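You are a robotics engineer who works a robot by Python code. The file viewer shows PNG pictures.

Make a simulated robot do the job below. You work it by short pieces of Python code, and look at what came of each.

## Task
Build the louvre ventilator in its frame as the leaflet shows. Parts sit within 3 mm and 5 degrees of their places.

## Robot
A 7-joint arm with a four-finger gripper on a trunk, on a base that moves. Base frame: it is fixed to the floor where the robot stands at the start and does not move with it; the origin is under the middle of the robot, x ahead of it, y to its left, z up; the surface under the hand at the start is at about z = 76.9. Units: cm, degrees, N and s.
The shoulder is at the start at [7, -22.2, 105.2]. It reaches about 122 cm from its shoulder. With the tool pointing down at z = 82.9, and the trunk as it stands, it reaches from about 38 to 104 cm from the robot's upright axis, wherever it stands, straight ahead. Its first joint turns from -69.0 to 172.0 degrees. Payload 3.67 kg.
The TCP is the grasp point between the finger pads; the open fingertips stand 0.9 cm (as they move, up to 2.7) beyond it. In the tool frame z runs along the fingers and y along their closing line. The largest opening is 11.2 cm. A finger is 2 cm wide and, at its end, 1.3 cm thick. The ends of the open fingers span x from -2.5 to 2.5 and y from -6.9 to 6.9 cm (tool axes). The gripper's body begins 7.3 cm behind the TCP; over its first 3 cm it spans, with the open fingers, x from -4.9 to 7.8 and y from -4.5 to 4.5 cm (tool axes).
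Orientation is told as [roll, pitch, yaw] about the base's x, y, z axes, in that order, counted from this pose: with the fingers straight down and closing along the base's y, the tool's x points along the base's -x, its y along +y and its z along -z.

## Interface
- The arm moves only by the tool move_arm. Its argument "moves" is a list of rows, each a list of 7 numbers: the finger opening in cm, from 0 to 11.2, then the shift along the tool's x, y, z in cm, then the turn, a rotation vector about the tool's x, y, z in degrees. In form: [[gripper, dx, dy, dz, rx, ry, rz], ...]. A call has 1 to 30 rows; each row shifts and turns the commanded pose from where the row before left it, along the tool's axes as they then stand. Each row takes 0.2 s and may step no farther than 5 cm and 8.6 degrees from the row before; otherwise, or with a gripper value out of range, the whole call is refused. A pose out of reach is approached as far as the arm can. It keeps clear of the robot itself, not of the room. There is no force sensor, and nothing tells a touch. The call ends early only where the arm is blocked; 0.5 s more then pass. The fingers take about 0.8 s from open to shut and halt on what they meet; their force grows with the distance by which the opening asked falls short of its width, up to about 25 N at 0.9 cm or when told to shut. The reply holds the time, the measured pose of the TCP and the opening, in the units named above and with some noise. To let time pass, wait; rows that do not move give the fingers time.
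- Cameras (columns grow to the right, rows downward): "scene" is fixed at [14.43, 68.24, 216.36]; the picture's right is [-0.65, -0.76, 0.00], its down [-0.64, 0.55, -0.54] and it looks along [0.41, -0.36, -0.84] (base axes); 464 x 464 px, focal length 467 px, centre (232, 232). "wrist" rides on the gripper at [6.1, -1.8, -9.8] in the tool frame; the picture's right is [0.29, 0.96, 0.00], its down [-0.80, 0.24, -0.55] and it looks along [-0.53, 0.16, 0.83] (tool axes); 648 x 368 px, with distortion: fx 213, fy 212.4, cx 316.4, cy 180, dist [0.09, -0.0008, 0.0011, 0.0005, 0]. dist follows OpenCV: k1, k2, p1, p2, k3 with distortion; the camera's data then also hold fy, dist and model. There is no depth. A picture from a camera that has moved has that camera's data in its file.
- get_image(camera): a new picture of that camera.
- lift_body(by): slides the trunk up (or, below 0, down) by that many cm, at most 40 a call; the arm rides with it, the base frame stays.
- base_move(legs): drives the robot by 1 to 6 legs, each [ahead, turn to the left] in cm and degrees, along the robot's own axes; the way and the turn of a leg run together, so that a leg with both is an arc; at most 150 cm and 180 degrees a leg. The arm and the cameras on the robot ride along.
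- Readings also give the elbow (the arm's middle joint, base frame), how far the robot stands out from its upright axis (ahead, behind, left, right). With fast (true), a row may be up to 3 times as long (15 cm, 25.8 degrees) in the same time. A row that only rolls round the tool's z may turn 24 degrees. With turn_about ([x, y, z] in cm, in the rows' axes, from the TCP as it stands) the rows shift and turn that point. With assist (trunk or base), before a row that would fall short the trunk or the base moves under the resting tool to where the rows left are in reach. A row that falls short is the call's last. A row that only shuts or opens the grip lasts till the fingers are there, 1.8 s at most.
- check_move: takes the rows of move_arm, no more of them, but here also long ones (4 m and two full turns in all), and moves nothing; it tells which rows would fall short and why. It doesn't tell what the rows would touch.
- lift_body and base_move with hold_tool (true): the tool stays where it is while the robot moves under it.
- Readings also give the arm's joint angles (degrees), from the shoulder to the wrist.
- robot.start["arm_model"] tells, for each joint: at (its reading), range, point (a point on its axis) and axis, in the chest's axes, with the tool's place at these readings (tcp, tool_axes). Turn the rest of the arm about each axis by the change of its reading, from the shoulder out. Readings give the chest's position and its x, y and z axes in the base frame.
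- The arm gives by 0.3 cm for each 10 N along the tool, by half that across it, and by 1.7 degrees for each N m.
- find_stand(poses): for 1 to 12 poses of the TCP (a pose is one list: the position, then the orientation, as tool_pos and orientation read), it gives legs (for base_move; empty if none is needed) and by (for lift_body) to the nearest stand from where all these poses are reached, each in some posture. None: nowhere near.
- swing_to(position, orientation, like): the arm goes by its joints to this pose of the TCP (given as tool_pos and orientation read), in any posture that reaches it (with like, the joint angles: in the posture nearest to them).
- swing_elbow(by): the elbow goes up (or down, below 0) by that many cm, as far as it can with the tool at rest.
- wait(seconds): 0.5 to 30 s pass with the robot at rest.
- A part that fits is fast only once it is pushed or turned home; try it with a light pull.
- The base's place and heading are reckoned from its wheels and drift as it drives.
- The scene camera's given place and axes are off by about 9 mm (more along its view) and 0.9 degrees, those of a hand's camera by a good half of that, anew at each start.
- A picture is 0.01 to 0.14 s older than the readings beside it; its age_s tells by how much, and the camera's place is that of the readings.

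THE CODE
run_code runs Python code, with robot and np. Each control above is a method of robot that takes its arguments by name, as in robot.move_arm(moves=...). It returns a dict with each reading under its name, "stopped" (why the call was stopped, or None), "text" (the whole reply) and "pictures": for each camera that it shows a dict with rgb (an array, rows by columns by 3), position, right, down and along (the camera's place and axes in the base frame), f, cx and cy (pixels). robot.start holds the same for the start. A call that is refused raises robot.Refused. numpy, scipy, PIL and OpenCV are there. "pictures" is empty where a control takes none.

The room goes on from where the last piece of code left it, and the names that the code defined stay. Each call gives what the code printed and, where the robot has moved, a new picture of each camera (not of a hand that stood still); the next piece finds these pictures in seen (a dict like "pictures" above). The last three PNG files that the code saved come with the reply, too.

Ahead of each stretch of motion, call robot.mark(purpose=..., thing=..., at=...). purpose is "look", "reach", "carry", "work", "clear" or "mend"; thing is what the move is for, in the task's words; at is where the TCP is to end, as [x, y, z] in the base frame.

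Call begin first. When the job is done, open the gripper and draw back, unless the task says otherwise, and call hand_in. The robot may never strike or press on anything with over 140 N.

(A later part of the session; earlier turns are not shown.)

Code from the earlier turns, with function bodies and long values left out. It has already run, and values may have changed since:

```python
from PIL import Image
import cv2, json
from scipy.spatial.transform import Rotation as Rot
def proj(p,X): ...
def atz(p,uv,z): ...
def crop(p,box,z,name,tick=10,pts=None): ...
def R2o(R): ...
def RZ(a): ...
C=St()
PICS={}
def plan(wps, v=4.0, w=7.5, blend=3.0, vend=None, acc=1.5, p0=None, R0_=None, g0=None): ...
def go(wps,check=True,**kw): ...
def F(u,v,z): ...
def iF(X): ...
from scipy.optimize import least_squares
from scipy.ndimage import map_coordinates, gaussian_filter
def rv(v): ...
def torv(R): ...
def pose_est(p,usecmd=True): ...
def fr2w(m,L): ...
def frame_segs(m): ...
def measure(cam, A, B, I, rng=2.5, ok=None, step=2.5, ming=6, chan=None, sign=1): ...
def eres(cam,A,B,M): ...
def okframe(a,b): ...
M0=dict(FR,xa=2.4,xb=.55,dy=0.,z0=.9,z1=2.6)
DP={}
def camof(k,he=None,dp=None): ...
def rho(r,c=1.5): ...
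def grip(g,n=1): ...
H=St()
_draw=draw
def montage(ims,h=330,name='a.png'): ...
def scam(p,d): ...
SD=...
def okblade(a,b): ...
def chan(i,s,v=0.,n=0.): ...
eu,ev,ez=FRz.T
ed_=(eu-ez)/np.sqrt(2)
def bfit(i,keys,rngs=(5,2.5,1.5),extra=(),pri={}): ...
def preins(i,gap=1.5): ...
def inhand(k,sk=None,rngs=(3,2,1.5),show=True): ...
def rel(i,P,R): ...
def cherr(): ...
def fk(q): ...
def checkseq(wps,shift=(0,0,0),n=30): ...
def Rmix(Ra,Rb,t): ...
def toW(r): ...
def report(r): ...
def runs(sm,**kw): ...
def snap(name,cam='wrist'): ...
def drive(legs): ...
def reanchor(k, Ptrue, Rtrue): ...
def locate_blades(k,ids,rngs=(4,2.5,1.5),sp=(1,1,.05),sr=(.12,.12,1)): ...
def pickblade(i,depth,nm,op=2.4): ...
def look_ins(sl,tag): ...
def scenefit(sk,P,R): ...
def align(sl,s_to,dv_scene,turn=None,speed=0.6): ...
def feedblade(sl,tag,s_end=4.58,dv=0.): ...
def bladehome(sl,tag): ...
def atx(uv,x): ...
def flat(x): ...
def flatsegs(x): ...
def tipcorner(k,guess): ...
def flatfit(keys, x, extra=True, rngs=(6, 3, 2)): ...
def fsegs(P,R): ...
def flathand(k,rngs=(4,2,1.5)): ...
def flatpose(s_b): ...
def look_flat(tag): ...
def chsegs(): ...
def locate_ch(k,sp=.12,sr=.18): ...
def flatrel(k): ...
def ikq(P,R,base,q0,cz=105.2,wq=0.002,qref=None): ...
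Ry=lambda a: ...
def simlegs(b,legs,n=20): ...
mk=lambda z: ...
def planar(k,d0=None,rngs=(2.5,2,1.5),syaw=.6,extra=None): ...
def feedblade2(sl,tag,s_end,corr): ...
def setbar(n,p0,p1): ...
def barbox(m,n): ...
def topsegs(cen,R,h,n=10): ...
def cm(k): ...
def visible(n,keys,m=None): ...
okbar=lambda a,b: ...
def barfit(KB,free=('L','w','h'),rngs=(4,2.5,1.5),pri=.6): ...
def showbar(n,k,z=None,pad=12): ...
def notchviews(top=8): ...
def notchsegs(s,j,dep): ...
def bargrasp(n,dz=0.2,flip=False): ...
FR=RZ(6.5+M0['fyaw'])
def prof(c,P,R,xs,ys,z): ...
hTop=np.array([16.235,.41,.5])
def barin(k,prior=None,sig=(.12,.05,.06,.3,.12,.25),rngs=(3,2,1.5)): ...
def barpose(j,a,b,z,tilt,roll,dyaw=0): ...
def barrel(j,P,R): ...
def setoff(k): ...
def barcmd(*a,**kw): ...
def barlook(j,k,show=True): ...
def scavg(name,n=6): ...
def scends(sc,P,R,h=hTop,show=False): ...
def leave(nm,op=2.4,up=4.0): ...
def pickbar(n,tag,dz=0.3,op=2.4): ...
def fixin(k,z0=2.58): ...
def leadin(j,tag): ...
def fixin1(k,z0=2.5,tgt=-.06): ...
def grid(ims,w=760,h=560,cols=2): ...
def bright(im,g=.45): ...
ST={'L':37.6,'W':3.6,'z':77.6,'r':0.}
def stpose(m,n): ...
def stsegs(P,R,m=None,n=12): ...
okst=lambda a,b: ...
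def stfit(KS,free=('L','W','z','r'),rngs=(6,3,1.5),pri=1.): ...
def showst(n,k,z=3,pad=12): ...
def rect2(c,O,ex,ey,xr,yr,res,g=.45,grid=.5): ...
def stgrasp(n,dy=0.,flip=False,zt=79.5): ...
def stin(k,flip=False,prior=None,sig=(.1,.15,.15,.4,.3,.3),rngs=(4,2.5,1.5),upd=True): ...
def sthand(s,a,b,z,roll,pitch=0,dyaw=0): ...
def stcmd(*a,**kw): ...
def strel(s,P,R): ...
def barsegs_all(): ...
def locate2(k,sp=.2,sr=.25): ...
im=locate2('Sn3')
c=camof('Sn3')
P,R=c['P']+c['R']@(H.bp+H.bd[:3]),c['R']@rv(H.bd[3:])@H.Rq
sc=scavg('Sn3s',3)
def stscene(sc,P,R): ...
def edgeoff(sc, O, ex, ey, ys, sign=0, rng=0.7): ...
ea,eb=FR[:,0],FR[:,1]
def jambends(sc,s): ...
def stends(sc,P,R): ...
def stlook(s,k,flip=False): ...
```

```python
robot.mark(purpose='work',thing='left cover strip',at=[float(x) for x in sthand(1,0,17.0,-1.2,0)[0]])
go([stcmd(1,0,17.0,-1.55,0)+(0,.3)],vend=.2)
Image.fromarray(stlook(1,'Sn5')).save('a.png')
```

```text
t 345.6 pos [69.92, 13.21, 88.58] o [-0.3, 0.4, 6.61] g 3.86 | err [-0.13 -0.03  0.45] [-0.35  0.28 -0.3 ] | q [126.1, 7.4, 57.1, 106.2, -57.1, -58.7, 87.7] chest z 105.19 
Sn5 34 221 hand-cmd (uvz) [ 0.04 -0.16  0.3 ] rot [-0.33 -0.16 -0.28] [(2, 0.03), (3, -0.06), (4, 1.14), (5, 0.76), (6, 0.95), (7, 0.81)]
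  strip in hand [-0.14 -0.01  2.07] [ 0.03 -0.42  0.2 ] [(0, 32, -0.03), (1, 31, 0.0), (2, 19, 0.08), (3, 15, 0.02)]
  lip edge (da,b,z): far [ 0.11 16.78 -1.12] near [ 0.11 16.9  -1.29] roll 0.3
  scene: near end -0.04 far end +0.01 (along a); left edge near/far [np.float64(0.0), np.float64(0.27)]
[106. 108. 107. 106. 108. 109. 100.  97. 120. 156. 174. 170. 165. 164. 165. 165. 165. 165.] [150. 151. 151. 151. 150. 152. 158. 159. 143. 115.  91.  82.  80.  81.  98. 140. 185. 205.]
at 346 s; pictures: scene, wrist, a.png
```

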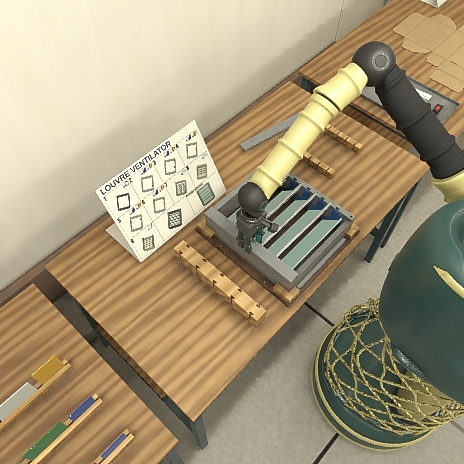

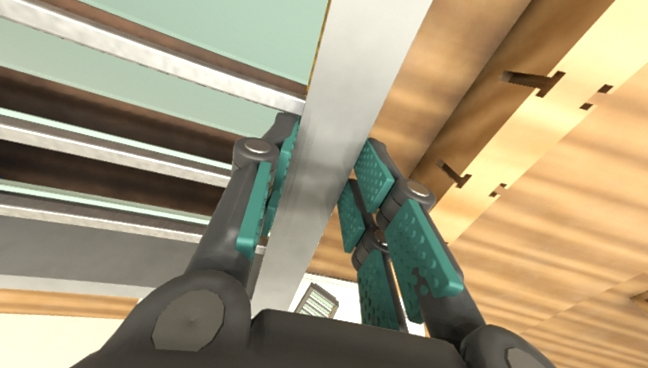

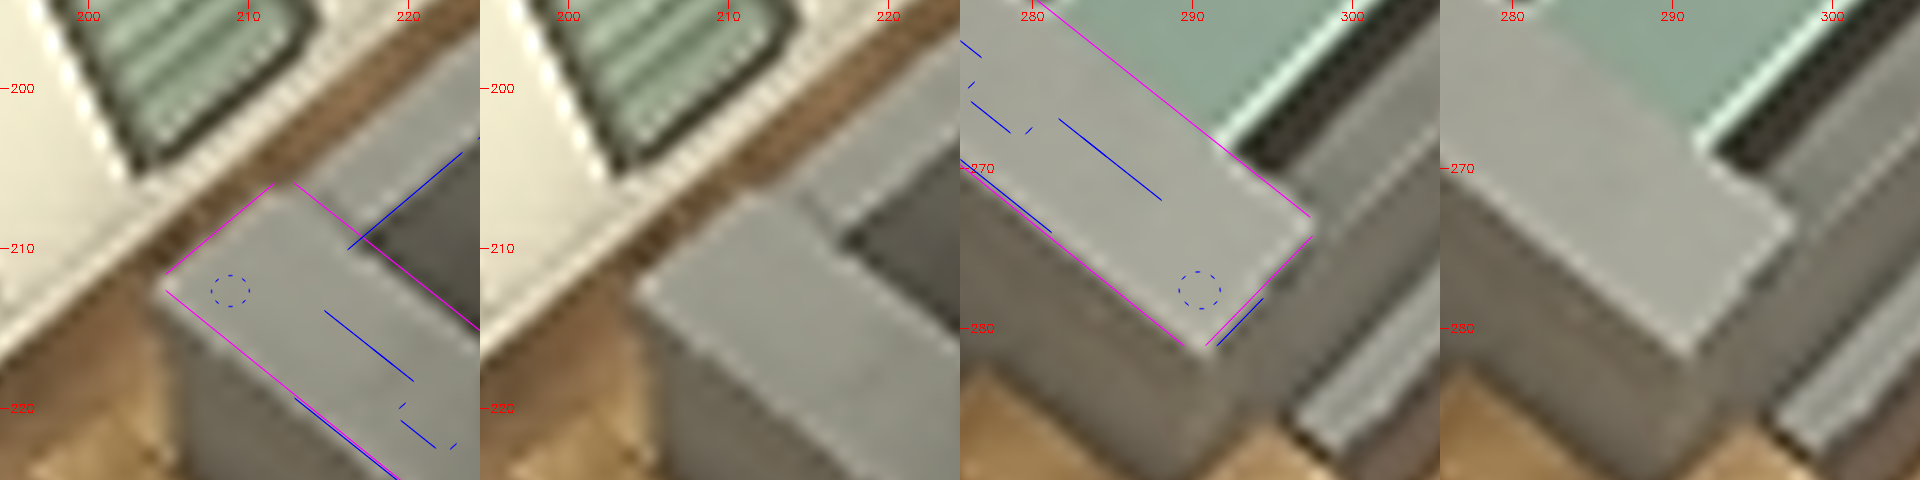

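```python
def avgread(n=12):
    Ps=[];Rs=[]
    for i in range(n):
        p=snap('tmp'); P,R=pose_est(p,usecmd=False); Ps.append(P); Rs.append(R)
    P=np.mean(Ps,0); R=Rot.from_matrix(np.array(Rs)).mean().as_matrix(); print('  mean hand',P,'sd',np.std(Ps,0),'hand-cmd',iF(P-C.p),iF(torv(R@C.R.T))); return P,R
def stmean(s):
    P,R=avgread(); return strel(s,P+R@(H.bp+H.bd[:3]),R@rv(H.bd[3:])@H.Rq)
o1=stmean(1)
go([(C.p+[0,0,-.35],None,0,.2)],vend=.2); o2=stmean(1)
Image.fromarray(stlook(1,'Sn6')).save('a.png')
```

```text
mean hand [69.99 13.24 88.52] sd [0. 0. 0.] hand-cmd [-0.06  0.01  0.4 ] [-0.31  0.26 -0.32]
  lip edge (da,b,z): far [-0.01 16.94 -1.16] near [-0.01 17.08 -1.07] roll 0.3
t 346.3 pos [69.89, 13.31, 88.49] o [-0.4, 0.5, 6.61] g 3.86 | err [-0.16  0.07  0.71] [-0.46  0.36 -0.3 ] | q [126.0, 7.3, 57.0, 106.1, -57.0, -58.7, 87.5] chest z 105.18 
  mean hand [69.93 13.31 88.47] sd [0. 0. 0.] hand-cmd [-0.11  0.08  0.69] [-0.37  0.32 -0.29]
  lip edge (da,b,z): far [-0.07 17.02 -1.23] near [-0.07 17.14 -1.11] roll 0.4
Sn6 5 27 hand-cmd (uvz) [ 0.07 -0.11  0.54] rot [-0.26  0.12 -0.16] [(3, 0.38), (4, -2.48), (5, -0.1), (6, -1.41), (7, -0.51)]
  strip in hand [-0.14 -0.01  2.07] [ 0.03 -0.41  0.21] [(0, 32, -0.02), (1, 31, 0.01), (2, 19, 0.05), (3, 15, 0.01)]
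  lip edge (da,b,z): far [ 0.12 16.88 -1.32] near [ 0.12 16.92 -1.32] roll 0.3
  scene: near end -0.05 far end +0.04 (along a); left edge near/far [np.float64(-0.01), np.float64(0.17)]
[107. 108. 108. 107. 110. 109.  98.  94. 121. 160. 176. 170. 164. 164. 165. 165. 165. 165.] [151. 151. 152. 151. 151. 152. 158. 162. 150. 120.  92.  81.  81.  78.  82. 111. 160. 198.]
at 346 s; pictures: scene, wrist, a.png
```

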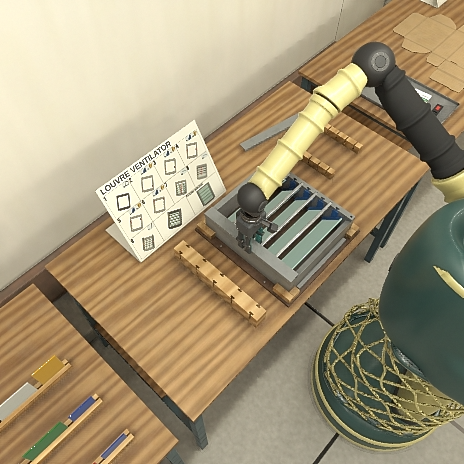

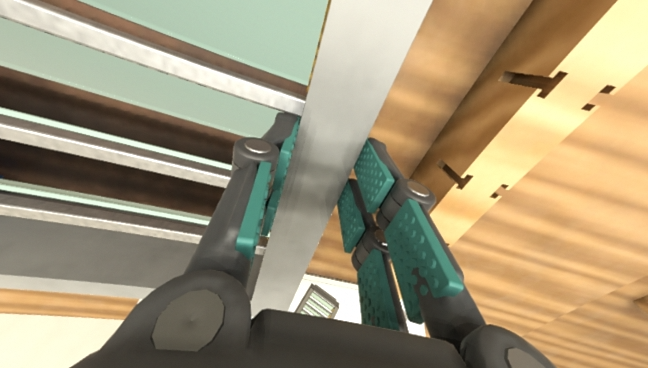

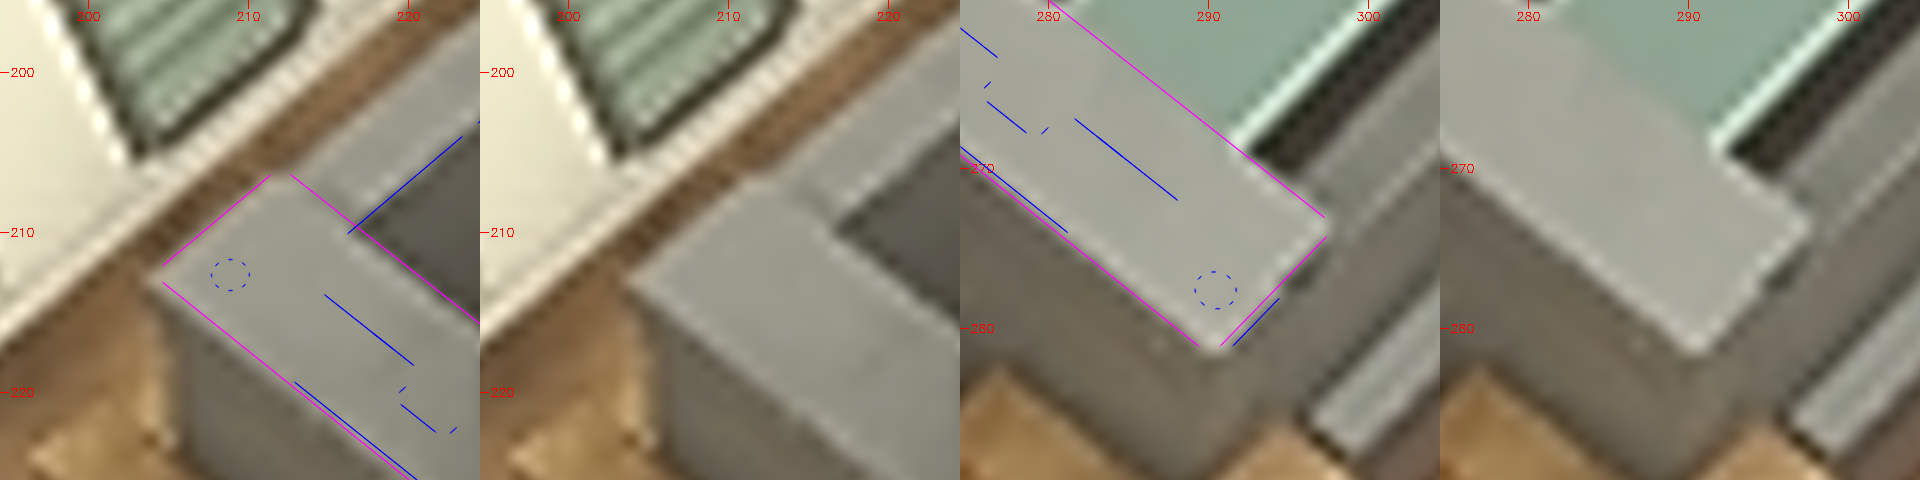

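```python
zs=88.5
go([(np.r_[C.p[:2],zs+0.3],None,0,.35)],vend=.2); o3=stmean(1)
Image.fromarray(stlook(1,'Sn7')).save('a.png')
```

```text
t 347.1 pos [69.9, 13.19, 88.62] o [-0.1, 0.2, 6.71] g 3.86 | err [-0.15 -0.05 -0.18] [-0.13  0.1  -0.2 ] | q [126.4, 7.3, 56.9, 106.5, -57.1, -58.2, 87.7] chest z 105.04 
  mean hand [69.95 13.23 88.52] sd [0.   0.   0.01] hand-cmd [-0.1  -0.   -0.28] [-0.1   0.07 -0.23]
  lip edge (da,b,z): far [-0.05 16.97 -1.09] near [-0.05 17.05 -1.12] roll 0.1
Sn7 33 195 hand-cmd (uvz) [-0.02  0.07 -0.26] rot [-0.02  0.16 -0.13] [(2, 0.33), (3, 0.38), (4, 0.39), (5, 1.57), (6, 0.38), (7, 1.5)]
  strip in hand [-0.14 -0.01  2.06] [ 0.02 -0.45  0.25] [(0, 32, -0.04), (1, 32, -0.0), (2, 19, 0.1), (3, 15, 0.09)]
  lip edge (da,b,z): far [ 0.03 17.08 -1.1 ] near [ 0.03 17.1  -1.07] roll 0.0
  scene: near end -0.04 far end +0.04 (along a); left edge near/far [np.float64(-0.03), np.float64(0.06)]
[106. 107. 106. 106. 107. 105.  99. 104. 125. 154. 171. 170. 164. 163. 164. 165. 165. 164.] [151. 151. 152. 152. 152. 153. 159. 162. 151. 122.  93.  81.  80.  78.  86. 120. 168. 201.]
at 347 s; pictures: scene, wrist, a.png
```

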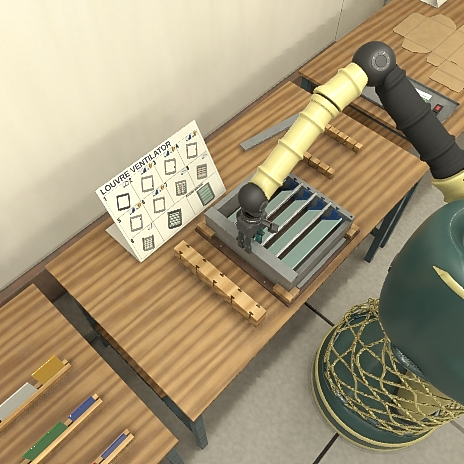

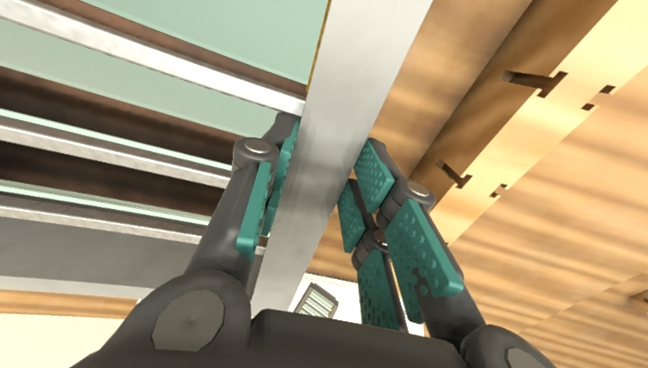

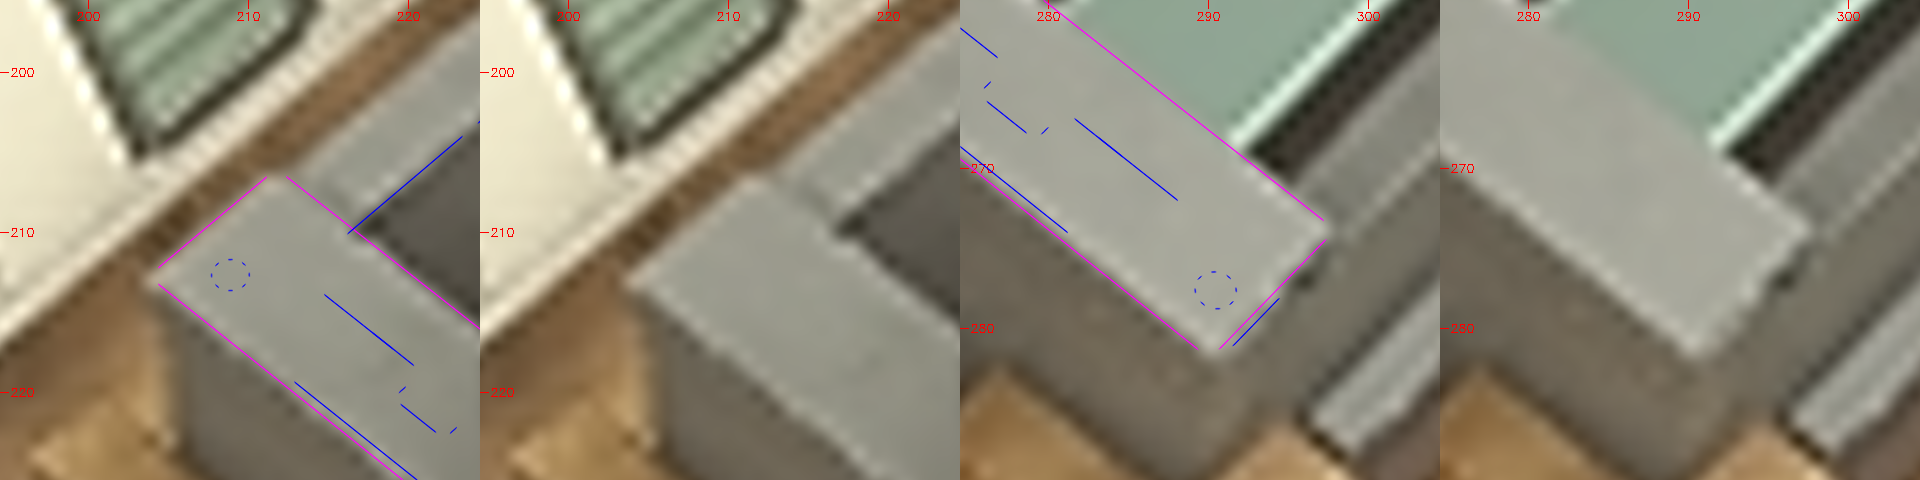

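```python
c=camof('D1'); print('rack end',[np.round(atz(c,uv,81.0),1) for uv in [(296,166),(292.5,181)]])
pg,Rg=stgrasp('f',0)
wps=[(C.p+[2,-3,6.0],Rmix(C.R,Rg,.05),5.0,3.5),(pg+[-3,4,14],Rmix(C.R,Rg,.92),5.0,4.2),(pg+[0,0,9],Rg,5.0,3.0),(pg+[0,0,4],Rg,5.0,2.0)]
p2,R2=sthand(-1,0,17.3,.5,8); print(p2,R2o(R2))
t=checkseq([(C.p+[0,0,4],None,5)]+wps+[(pg,Rg,5),(pg+[0,0,14],Rg,0),(p2+[0,0,3.5],R2,0),(p2,R2,0),sthand(-1,0,17,-1.5,0)]); print(t); assert 'every row is in reach' in t
leave('left cover strip',op=5.0)
robot.mark(purpose='reach',thing='right cover strip',at=[float(x) for x in pg])
go(wps,blend=4,vend=.5)
snap('Sf0'); stfit({'f':['Sf0']},free=(),rngs=(5,3,1.5),pri=.3); sc=scavg('Sf0s',3)
Ph,Rh_=fr2w(M0,[0,17.03-1.62,.3]),FR; stends(sc,Ph,Rh_)
montage([showst('f','Sf0',pad=120),stscene(sc,Ph,Rh_)],420)
```

```text
rack end [array([ 98.2, -35.5,  81. ]), array([ 97.6, -32.5,  81. ])]
[ 73.89 -18.14  90.32] [  -7.98    0.23 -173.22]
every row is in reach
t 348.1 pos [70.0, 13.21, 88.68] o [0.0, 0.1, 6.61] g 5.0 | err [-0.05 -0.03 -0.12] [-0.02  0.01 -0.3 ] | q [126.6, 7.4, 56.9, 106.5, -57.1, -58.2, 87.7] chest z 105.08 
t 349.1 pos [69.78, 13.33, 92.77] o [0.0, 0.1, 6.61] g 5.0 | err [-0.27  0.09 -0.03] [-0.02  0.01 -0.3 ] | q [128.7, 8.5, 58.9, 105.8, -54.6, -61.3, 86.2] chest z 105.09 
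t 353.7 pos [107.44, -36.8, 83.29] o [0.5, 0.0, 85.11] g 5.0 | err [-0.29 -0.18 -0.21] [ 0.04  0.5  -0.38] | q [113.7, 50.5, 53.2, 83.0, -72.2, -74.8, -44.1] chest z 104.98 
{'xf': 107.875, 'yf': -36.487, 'af': 85.69}
   f Sf0 [(0, 49, 0.05), (1, 75, 0.04), (2, 2, 0.0)]
  scene: near end -0.04 far end +0.06 (along a); left edge near/far [np.float64(0.09), np.float64(0.14)]
[107. 109. 109. 108. 109. 110. 100.  90. 113. 157. 178. 174. 169. 169. 169. 169. 169. 170.] [157. 157. 158. 158. 157. 158. 164. 170. 160. 128.  94.  79.  80.  80.  78.  95. 139. 185.]
at 354 s; pictures: scene, wrist
```

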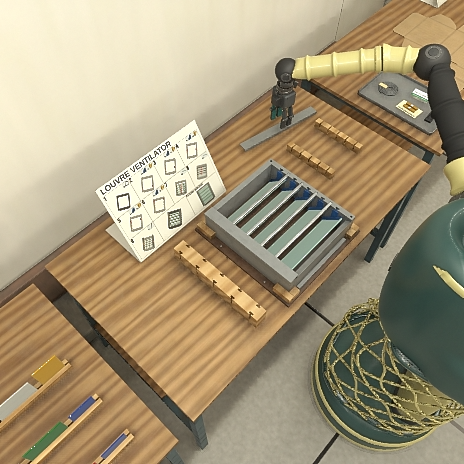

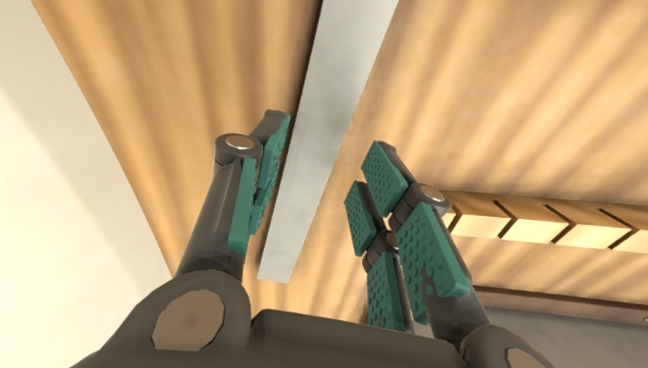

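```python
setoff('Sf0'); pg,Rg=stgrasp('f',0); pg=pg-H.op+[0,0,.05]; Rg=H.oR.T@Rg
go([(pg+[0,0,1.2],Rg,4.9,1.2),(pg,Rg,4.8,0.6)],vend=.3,blend=.3); snap('Sf1')
r=grip(0.0); assert 3.7<r['gripper_width']<4.0; snap('Sf2')
c=camof('Sf2'); P,R=stpose(ST,'f'); v=c['R'].T@(P-c['P']); print('strip top centre in hand',v)
H.bp=np.array([v[0],0,v[2]]); stin('Sf2'); assert 1.7<H.bp[2]+H.bd[2]<2.25
s=-1; ph,Rh=sthand(-1,0,17.3,0.55,8)
robot.mark(purpose='carry',thing='right cover strip',at=[float(x) for x in sthand(-1,0,17.0,-1.2,0)[0]])
wps=[(C.p+[0,0,3],None,0,1.5),(C.p+[-1,0,13],None,0,3.0),(np.array([96,-31,94.5]),Rmix(C.R,Rh,.33),0,4.0),(ph+[0,0,3.6],Rh,0,4.0),(ph,Rh,0,1.2)]
sm=plan(wps,blend=3)
for p,R_,g in sm[3:14]: print([np.round(p+R_@[e*18.8,0,3.5],0) for e in (1,-1)])
go(wps,blend=3,vend=.3)
Image.fromarray(stlook(-1,'Sf3')).save('a.png')
```

```text
t 355.2 pos [107.71, -36.58, 79.41] o [0.1, 0.1, 85.61] g 4.83 | err [-0.3  -0.17 -0.27] [-0.05  0.34 -0.29] | q [110.4, 50.3, 53.4, 82.6, -73.8, -71.9, -44.2] chest z 105.31 
t 357.0 pos [107.68, -36.53, 79.44] o [0.2, 0.1, 85.61] g 3.83 | err [-0.33 -0.12 -0.24] [-0.04  0.44 -0.29] | q [110.5, 50.2, 53.4, 82.6, -73.6, -72.0, -44.3] chest z 105.31 
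strip top centre in hand [ 0.01 -0.02  2.09]
  strip in hand [ 0.01 -0.02  2.03] [-0.02 -0.03  0.09] [(0, 31, -0.01), (1, 32, -0.01), (2, 31, 0.02), (3, 15, 0.07)]
[array([106., -55.,  84.]), array([109., -18.,  84.])]
[array([106., -55.,  87.]), array([109., -18.,  87.])]
[array([106., -55.,  89.]), array([107., -17.,  89.])]
[array([106., -54.,  90.]), array([102., -16.,  90.])]
[array([106., -52.,  90.]), array([ 97., -15.,  90.])]
[array([106., -50.,  90.]), array([ 93., -15.,  91.])]
[array([105., -48.,  90.]), array([ 88., -14.,  91.])]
[array([105., -45.,  90.]), array([ 83., -14.,  92.])]
[array([104., -42.,  90.]), array([ 79., -14.,  91.])]
[array([104., -39.,  90.]), array([ 75., -15.,  91.])]
[array([103., -35.,  90.]), array([ 71., -15.,  91.])]
t 362.1 pos [73.63, -18.14, 90.48] o [-8.1, -0.1, -173.49] g 3.83 | err [-0.11  0.02  0.13] [ 0.07  0.15 -0.16] | q [119.2, 55.2, 65.7, 129.7, -75.3, -72.1, -101.2] chest z 105.32 
Sf3 0 312 hand-cmd (uvz) [-0.02  0.04  0.16] rot [ 0.03  0.01 -0.09] [(0, 0.46), (1, 0.37), (2, 0.21), (3, 0.43), (4, 0.05), (5, -0.05)]
  strip in hand [0.01 0.   2.1 ] [0.   0.01 0.18] [(0, 32, -0.03), (1, 4, -0.06), (2, 28, 0.01), (3, 15, -0.01)]
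  lip edge (da,b,z): far [-0.02 17.28  0.71] near [-0.02 17.23  0.72] roll 8.0
  scene: near end -0.06 far end -0.22 (along a); left edge near/far [np.float64(0.02), np.float64(0.12)]
[129. 121. 115. 114. 116. 114. 108. 112. 133. 161. 173. 167. 161. 162. 163. 163. 162. 162.] [157. 157. 157. 158. 158. 158. 155. 149. 143. 140. 142. 147. 151. 153. 152. 151. 150. 149.]
at 362 s; pictures: scene, wrist, a.png
```

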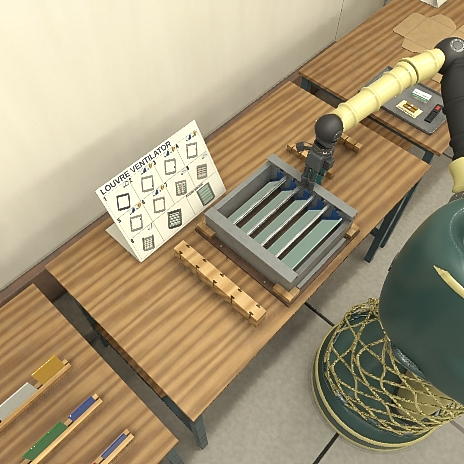

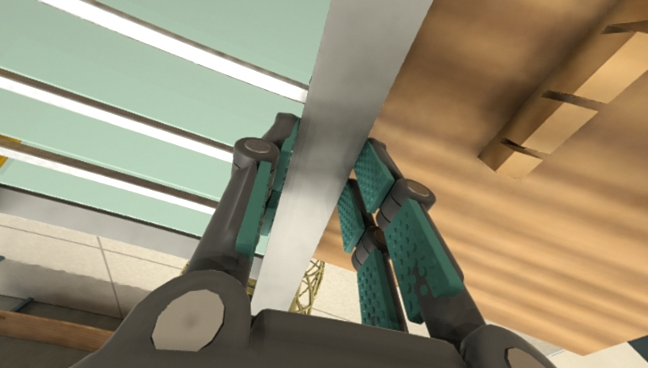

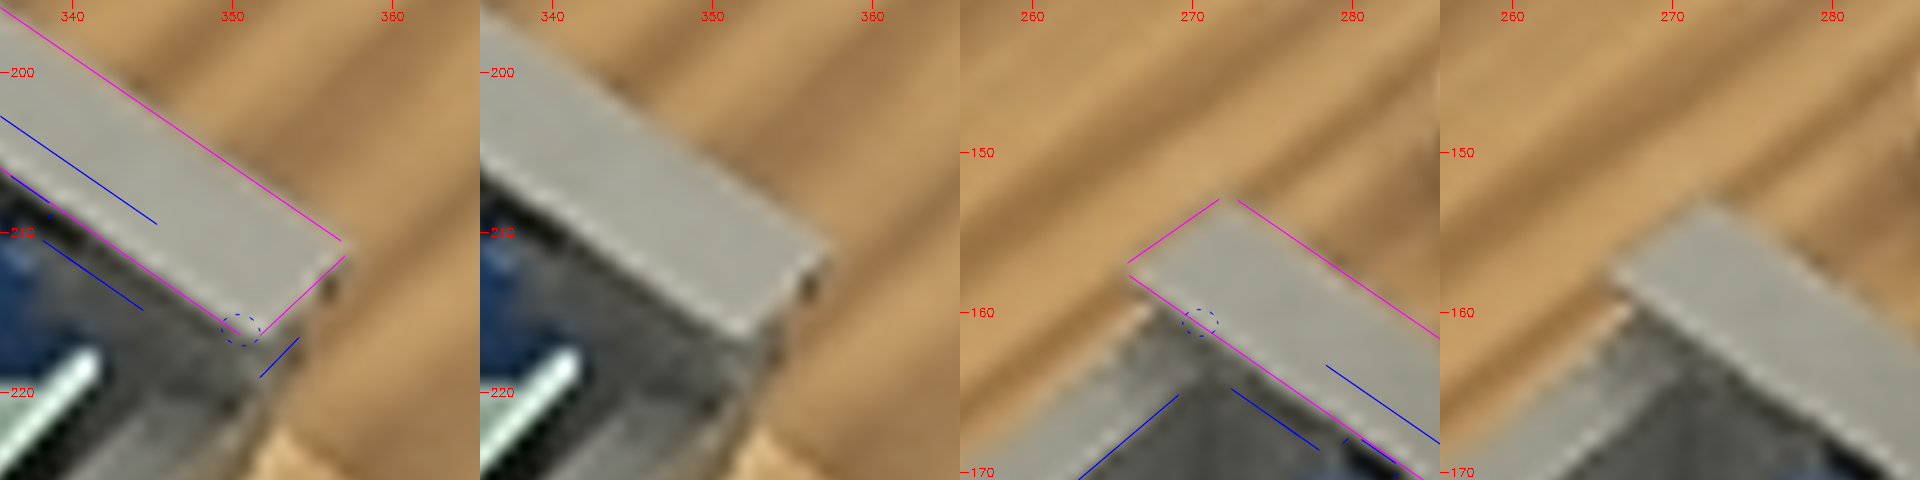

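```python
sc=scam(PICS['Sf3s'],SD); scb=dict(sc,rgb=np.repeat(sc['rgb'][...,2:3],3,2)); print('far end (blue)',edgeoff(scb,H.P-ST['L']/2*H.R[:,0],-H.R[:,0],H.R[:,1],np.linspace(-1.4,1.4,15),-1)[0])
H.op=F(-.07,.03,.11); H.oR=rv(F(0.03,.05,-.08))
go([stcmd(-1,0,17.3,0.05,8)+(0,.4),stcmd(-1,0,17.28,-.22,8)+(0,.25),stcmd(-1,0,16.93,-.22,8)+(0,.2),stcmd(-1,0,16.94,-.36,4)+(0,.25),stcmd(-1,0,16.97,-.55,0)+(0,.25)],blend=.05,vend=.2,w=2.,acc=.1)
Image.fromarray(stlook(-1,'Sf4')).save('a.png'); stmean(-1)
```

```text
far end (blue) -0.2009847195987182
t 364.2 pos [73.59, -17.38, 89.11] o [0.0, -0.3, -173.49] g 3.83 | err [-0.13 -0.03  0.16] [-0.03  0.38 -0.24] | q [120.0, 49.3, 63.3, 128.5, -76.5, -76.1, -97.7] chest z 105.32 
Sf4 5 261 hand-cmd (uvz) [-0.03  0.05  0.15] rot [ 0.38 -0.47 -0.31] [(0, 0.34), (1, 0.99), (2, 0.44), (3, 0.61), (4, 0.18), (5, 0.03)]
  strip in hand [ 0.01 -0.01  2.03] [-0.02  0.13  0.01] [(0, 28, 0.05), (1, 32, 0.07), (2, 27, -0.12), (3, 15, -0.04)]
  lip edge (da,b,z): far [ 0.07 17.   -0.36] near [ 0.07 16.86 -0.68] roll 0.4
  scene: near end +0.00 far end -0.11 (along a); left edge near/far [np.float64(-0.22), np.float64(0.14)]
[141. 135. 127. 116. 107. 101.  96.  94. 112. 148. 174. 172. 163. 162. 163. 161. 162. 163.] [156. 156. 156. 156. 157. 159. 158. 150. 134. 119. 113. 115. 122. 131. 140. 147. 150. 151.]
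  mean hand [ 73.53 -17.27  89.08] sd [0. 0. 0.] hand-cmd [-0.17  0.1   0.13] [ 0.01  0.38 -0.29]
  lip edge (da,b,z): far [-0.13 16.97 -0.63] near [-0.13 16.84 -0.43] roll -0.0
at 364 s; pictures: scene, wrist, a.png
```

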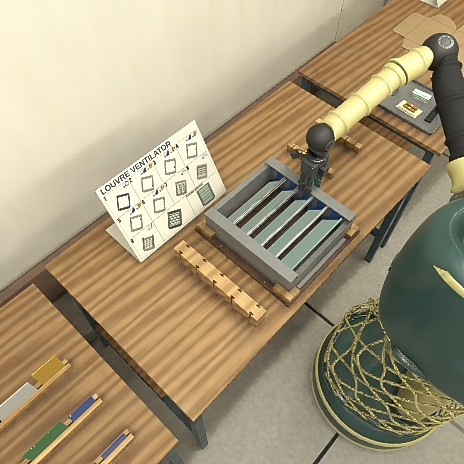

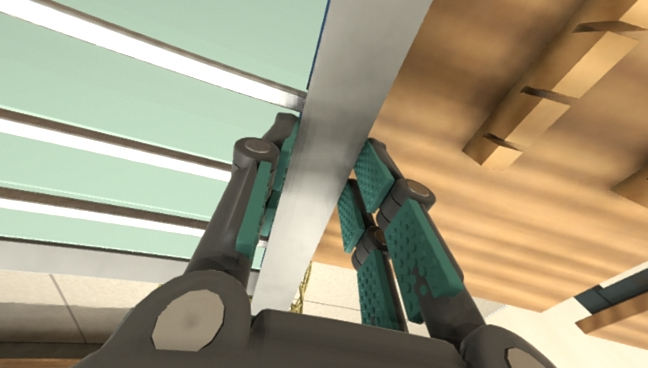

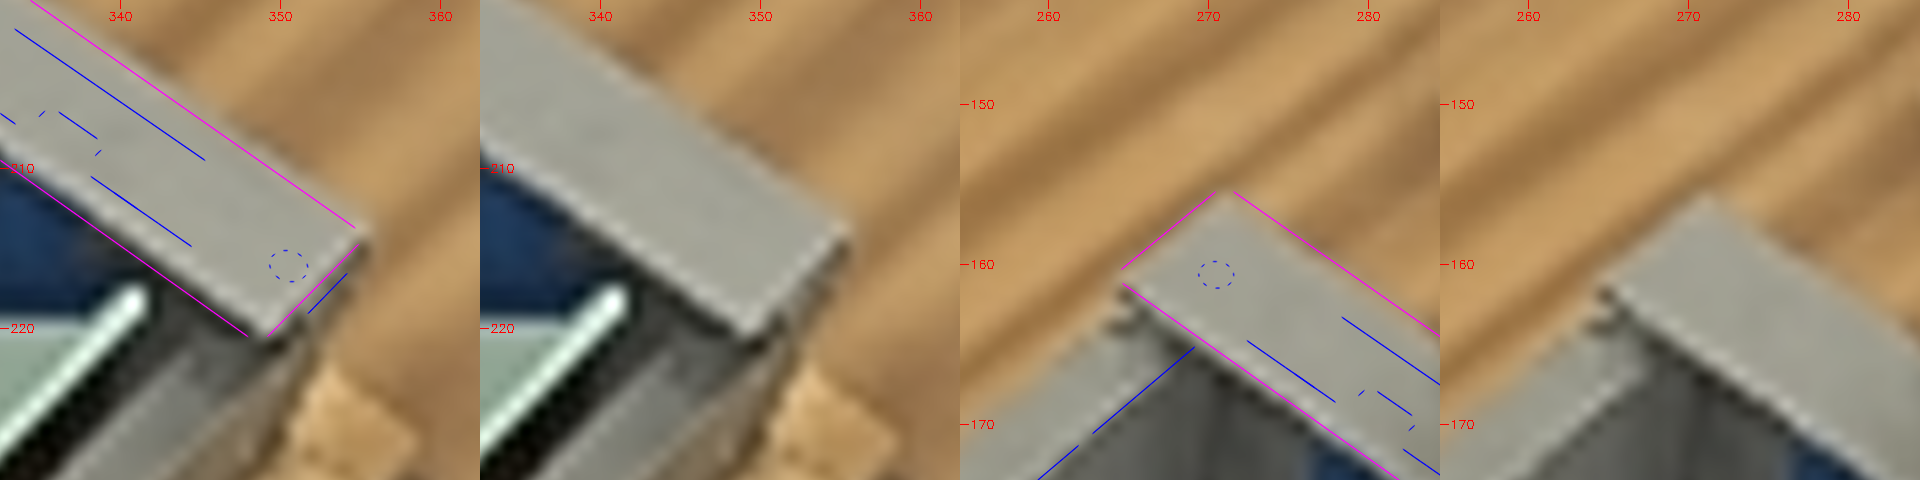

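```python
robot.mark(purpose='work',thing='right cover strip',at=[float(x) for x in sthand(-1,0,17.0,-1.2,0)[0]])
go([stcmd(-1,0,17.02,-1.1,0)+(0,.3),stcmd(-1,0,17.02,-1.85,0)+(0,.25)],vend=.2,blend=.05)
o1=stmean(-1); Ps,_=avgread(2); im=stlook(-1,'Sf5'); Image.fromarray(im).save('a.png')
assert o1[:,2].mean()<-1.0
go([(np.r_[C.p[:2],Ps[2]+0.2],None,0,.35)],vend=.2); o3=stmean(-1)
```

```text
t 365.4 pos [73.4, -17.27, 88.38] o [0.4, -0.2, -173.49] g 3.83 | err [-0.32  0.13  0.73] [-0.42  0.23 -0.24] | q [119.2, 49.2, 63.4, 128.6, -77.4, -76.1, -97.3] chest z 105.15 
  mean hand [ 73.45 -17.28  88.3 ] sd [0. 0. 0.] hand-cmd [-0.26  0.15  0.65] [-0.39  0.28 -0.19]
  lip edge (da,b,z): far [-0.21 16.96 -1.37] near [-0.21 16.89 -1.22] roll -0.4
  mean hand [ 73.45 -17.28  88.3 ] sd [0. 0. 0.] hand-cmd [-0.26  0.15  0.65] [-0.39  0.28 -0.19]
Sf5 22 239 hand-cmd (uvz) [-0.04  0.42  0.65] rot [-0.03 -0.1  -0.05] [(0, 0.62), (1, 0.98), (2, 0.32), (3, 0.92), (4, 0.29), (5, -0.03)]
  strip in hand [ 0.01 -0.02  2.02] [-0.02  0.22 -0.01] [(0, 30, 0.02), (1, 32, 0.09), (2, 25, -0.1), (3, 15, -0.08)]
  lip edge (da,b,z): far [ 0.04 16.62 -1.26] near [ 0.04 16.64 -1.35] roll -0.1
  scene: near end -0.03 far end +0.36 (along a); left edge near/far [np.float64(-0.45), np.float64(-0.39)]
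[151. 142. 129. 119. 111. 104.  98. 100. 121. 153. 169. 163. 156. 156. 158. 158. 156. 157.] [157. 156. 153. 152. 153. 153. 151. 150. 150. 149. 143. 133. 123. 116. 114. 116. 123. 132.]
t 366.2 pos [73.4, -17.27, 88.38] o [0.4, -0.2, -173.49] g 3.83 | err [-0.32  0.13 -0.12] [-0.42  0.23 -0.24] | q [119.4, 49.2, 63.3, 128.7, -77.2, -76.1, -97.3] chest z 104.99 
  mean hand [ 73.45 -17.28  88.31] sd [0. 0. 0.] hand-cmd [-0.26  0.15 -0.2 ] [-0.37  0.31 -0.19]
  lip edge (da,b,z): far [-0.21 16.96 -1.37] near [-0.21 16.88 -1.21] roll -0.4
at 366 s; pictures: scene, wrist, a.png
```

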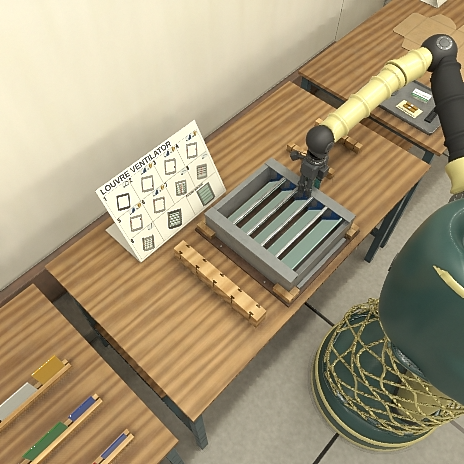

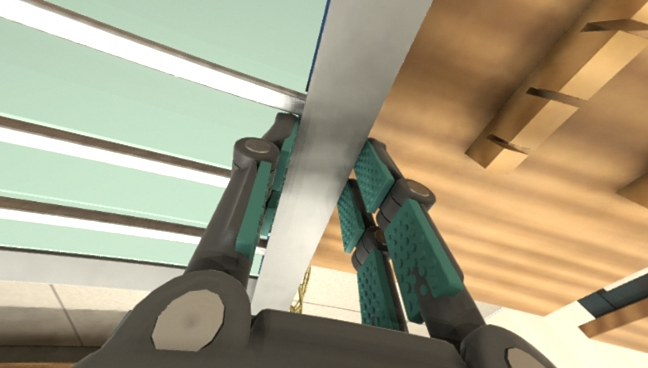

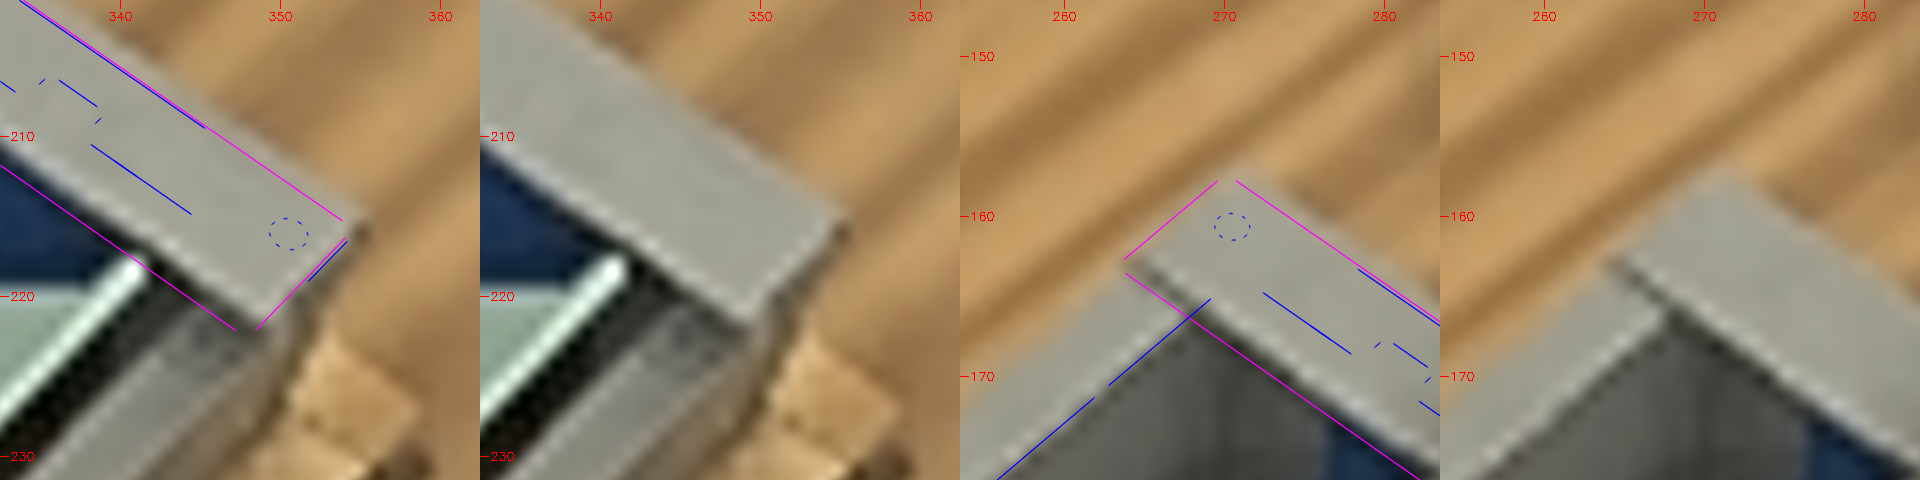

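```python
tgt=C.p+[6,-7,19]
robot.mark(purpose='clear',thing='right cover strip',at=[float(x) for x in tgt])
grip(5.0)
go([(C.p+[0,0,5],None,5.0,2.0),(tgt,None,9.0,3.5)],blend=2.5)
snap('Z'); sc=scavg('Zs',4)
PL=fr2w(M0,[0,17.03-1.62,.3]); PR=fr2w(M0,[0,-(17.03-1.62),.3]); RR=FR@RZ(180)
print('left'); stends(sc,PL,FR); print('right'); stends(sc,PR,RR)
A2,B2,_=barsegs_all(); bx=(190,140,375,310)
im=_draw(sc,*stsegs(PL,FR)[:2],bx,5); im=_draw(sc,*stsegs(PR,RR)[:2],bx,5,im=im)
Image.fromarray(np.hstack([im,crop(sc,bx,5,None)])).save('a.png')
c=camof('Z'); im=_draw(c,*stsegs(PL,FR)[:2],(0,0,460,368),3); im=_draw(c,*stsegs(PR,RR)[:2],(0,0,460,368),3,im=im); Image.fromarray(im).save('b.png')
```

```text
t 367.5 pos [73.51, -17.35, 88.37] o [-0.1, 0.3, -173.59] g 4.99 | err [-0.21  0.05 -0.13] [ 0.14 -0.21 -0.34] | q [119.5, 49.4, 63.3, 128.8, -77.4, -75.8, -97.3] chest z 105.02 
t 369.8 pos [79.76, -24.4, 107.46] o [-0.2, -0.2, -173.29] g 9.02 | err [ 0.04 -0.   -0.04] [ 0.18  0.3  -0.04] | q [131.1, 55.5, 70.1, 116.7, -63.3, -93.3, -112.8] chest z 104.98 
left
  scene: near end -0.04 far end +0.06 (along a); left edge near/far [np.float64(0.1), np.float64(0.13)]
[106. 108. 108. 108. 109. 110. 101.  91. 115. 159. 179. 174. 170. 169. 169. 170. 170. 170.] [151. 151. 152. 152. 152. 152. 158. 163. 153. 123.  91.  77.  77.  77.  75.  92. 136. 182.]
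right
  scene: near end -0.04 far end +0.37 (along a); left edge near/far [np.float64(0.06), np.float64(0.07)]
[146. 141. 134. 125. 114. 104.  97. 100. 124. 157. 173. 167. 160. 160. 161. 161. 160. 161.] [148. 148. 147. 146. 147. 147. 146. 145. 143. 141. 135. 126. 117. 111. 110. 113. 119. 129.]
at 370 s; pictures: scene, wrist, a.png, b.png
```

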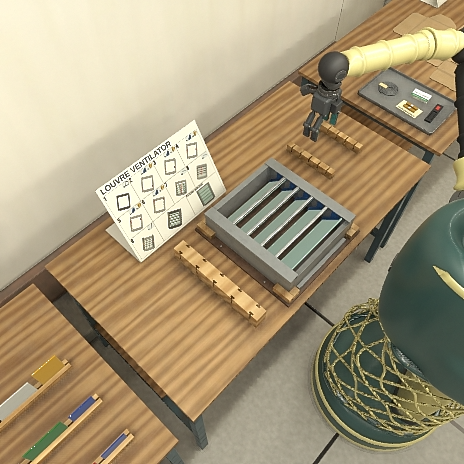

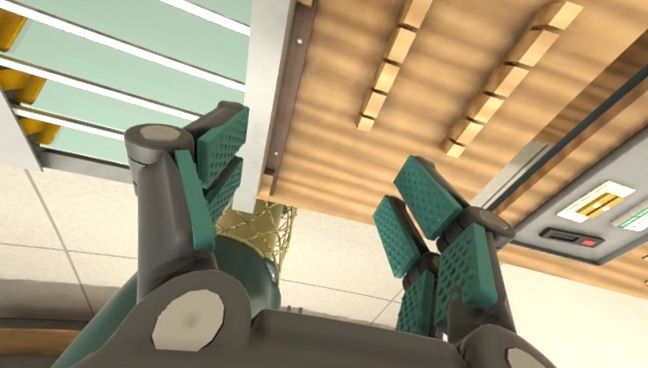

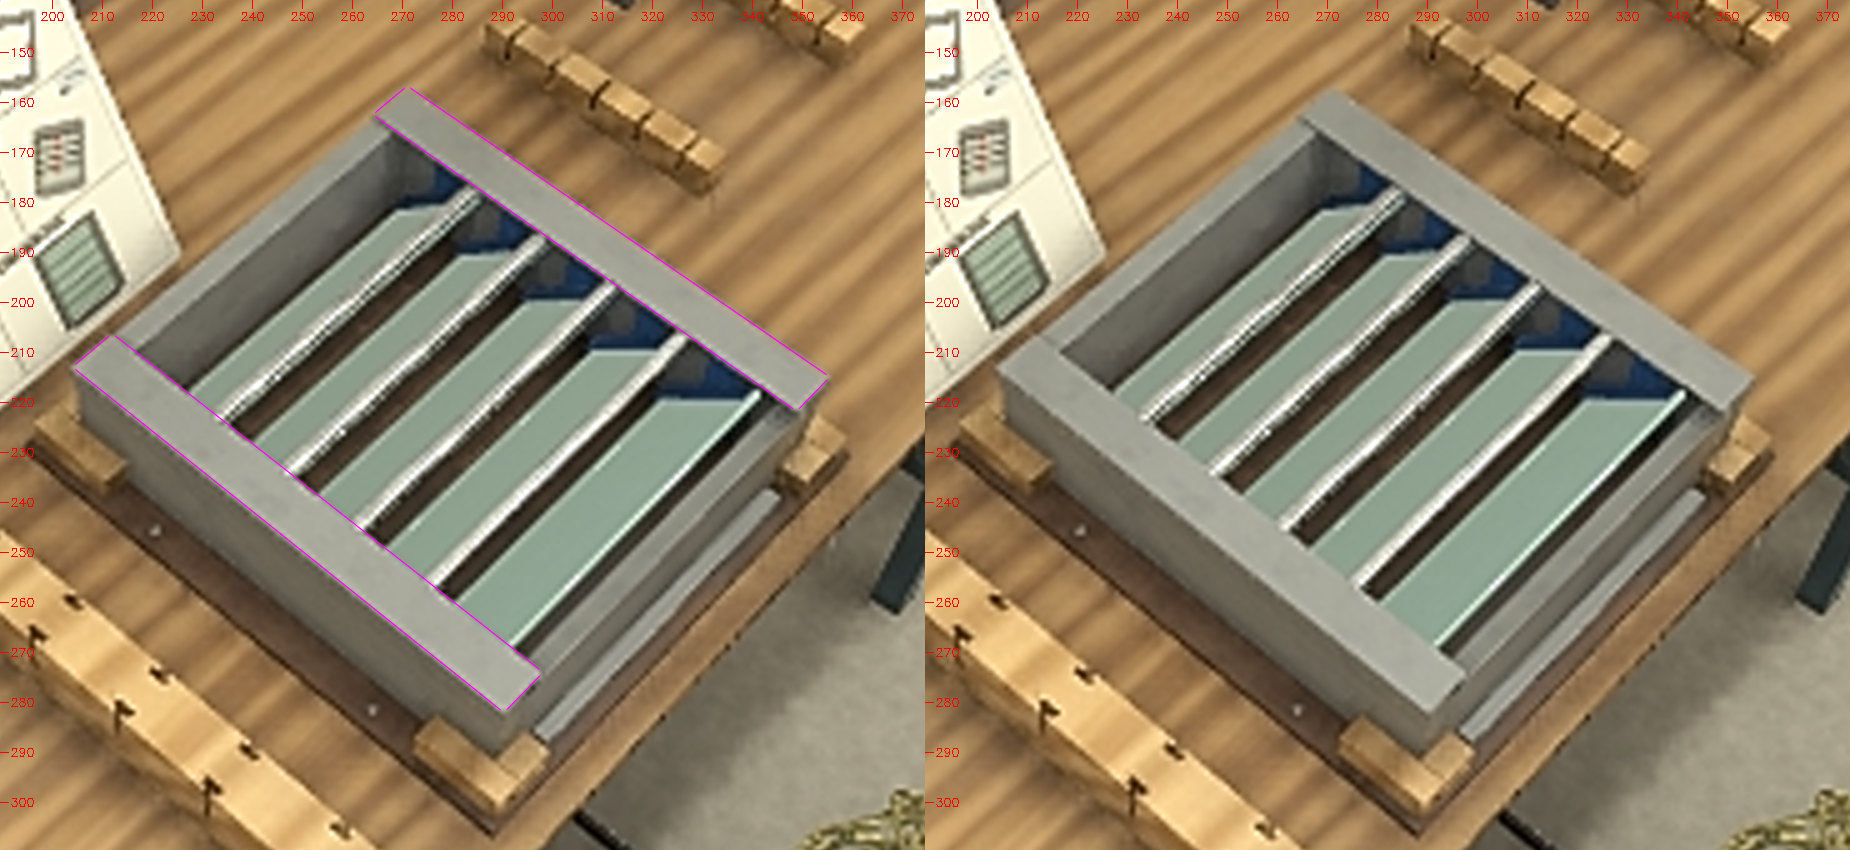

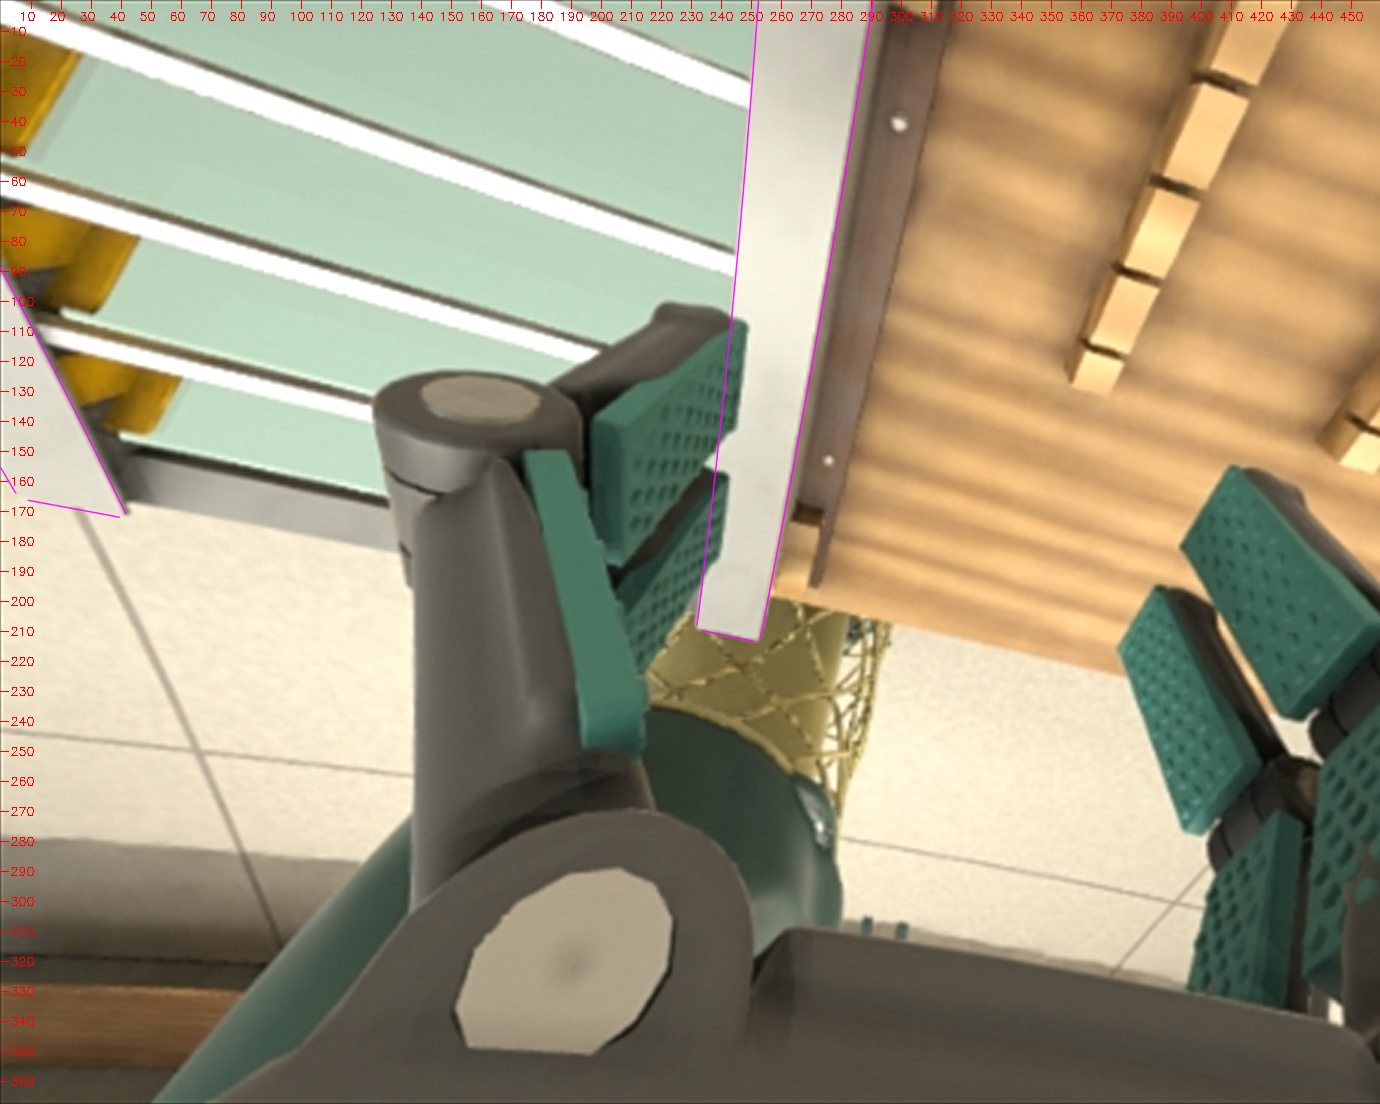

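```python
scb=dict(sc,rgb=np.repeat(sc['rgb'][...,2:3],3,2))
print('right strip far end (blue ch.)',round(edgeoff(scb,PR+18.78*ea,ea,eb,np.linspace(-1.4,1.4,15),-1)[0],2))
scg=dict(sc,rgb=np.repeat(sc['rgb'][...,1:2],3,2))
for i in range(5):
    o=[edgeoff(scg,chan(i,4.5,v,.19),ed_,ev,np.linspace(-2,2,13),-1,rng=1.0)[0] for v in (-9,0,7)]; print('blade',i+1,'lower edge off its stop (cm)',np.round(o,2))
for j_ in range(4):
    X=fr2w(M0,[(j_-1.5)*M0['pit'],0,-.12]); o=[]
    for v in (-10,9):
        a1=edgeoff(scb,X+v*eb-.41*ea,ea,eb,np.linspace(-2,2,13),1,rng=.5)[0]; a2=edgeoff(scb,X+v*eb+.41*ea,ea,eb,np.linspace(-2,2,13),-1,rng=.5)[0]; o.append((a1+a2)/2)
    print('bar',j_+1,'off centre',np.round(o,2))
s0=PICS['S0']['rgb'].astype(float); s1=PICS['Zs']['rgb'].astype(float); s1n=s1*(s0[:150,:150].mean()/s1[:150,:150].mean())
d=np.clip(np.abs(s0-s1n).mean(2)*4,0,255).astype(np.uint8)
Image.fromarray(cv2.resize(np.hstack([s0.astype(np.uint8),s1.astype(np.uint8),np.dstack([d]*3)]),None,fx=1.35,fy=1.35,interpolation=cv2.INTER_CUBIC)).save('a.png')
```

```text
right strip far end (blue ch.) 0.34
blade 1 lower edge off its stop (cm) [-0.2  -0.18 -0.21]
blade 2 lower edge off its stop (cm) [-0.28 -0.28 -0.25]
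blade 3 lower edge off its stop (cm) [-0.16 -0.19 -0.17]
blade 4 lower edge off its stop (cm) [-0.19 -0.17 -0.19]
blade 5 lower edge off its stop (cm) [-0.17 -0.13 -0.13]
bar 1 off centre [-0.16 -0.13]
bar 2 off centre [-0.04 -0.35]
bar 3 off centre [-0.31 -0.37]
bar 4 off centre [-0.26 -0.34]
at 370 s; pictures: a.png
```

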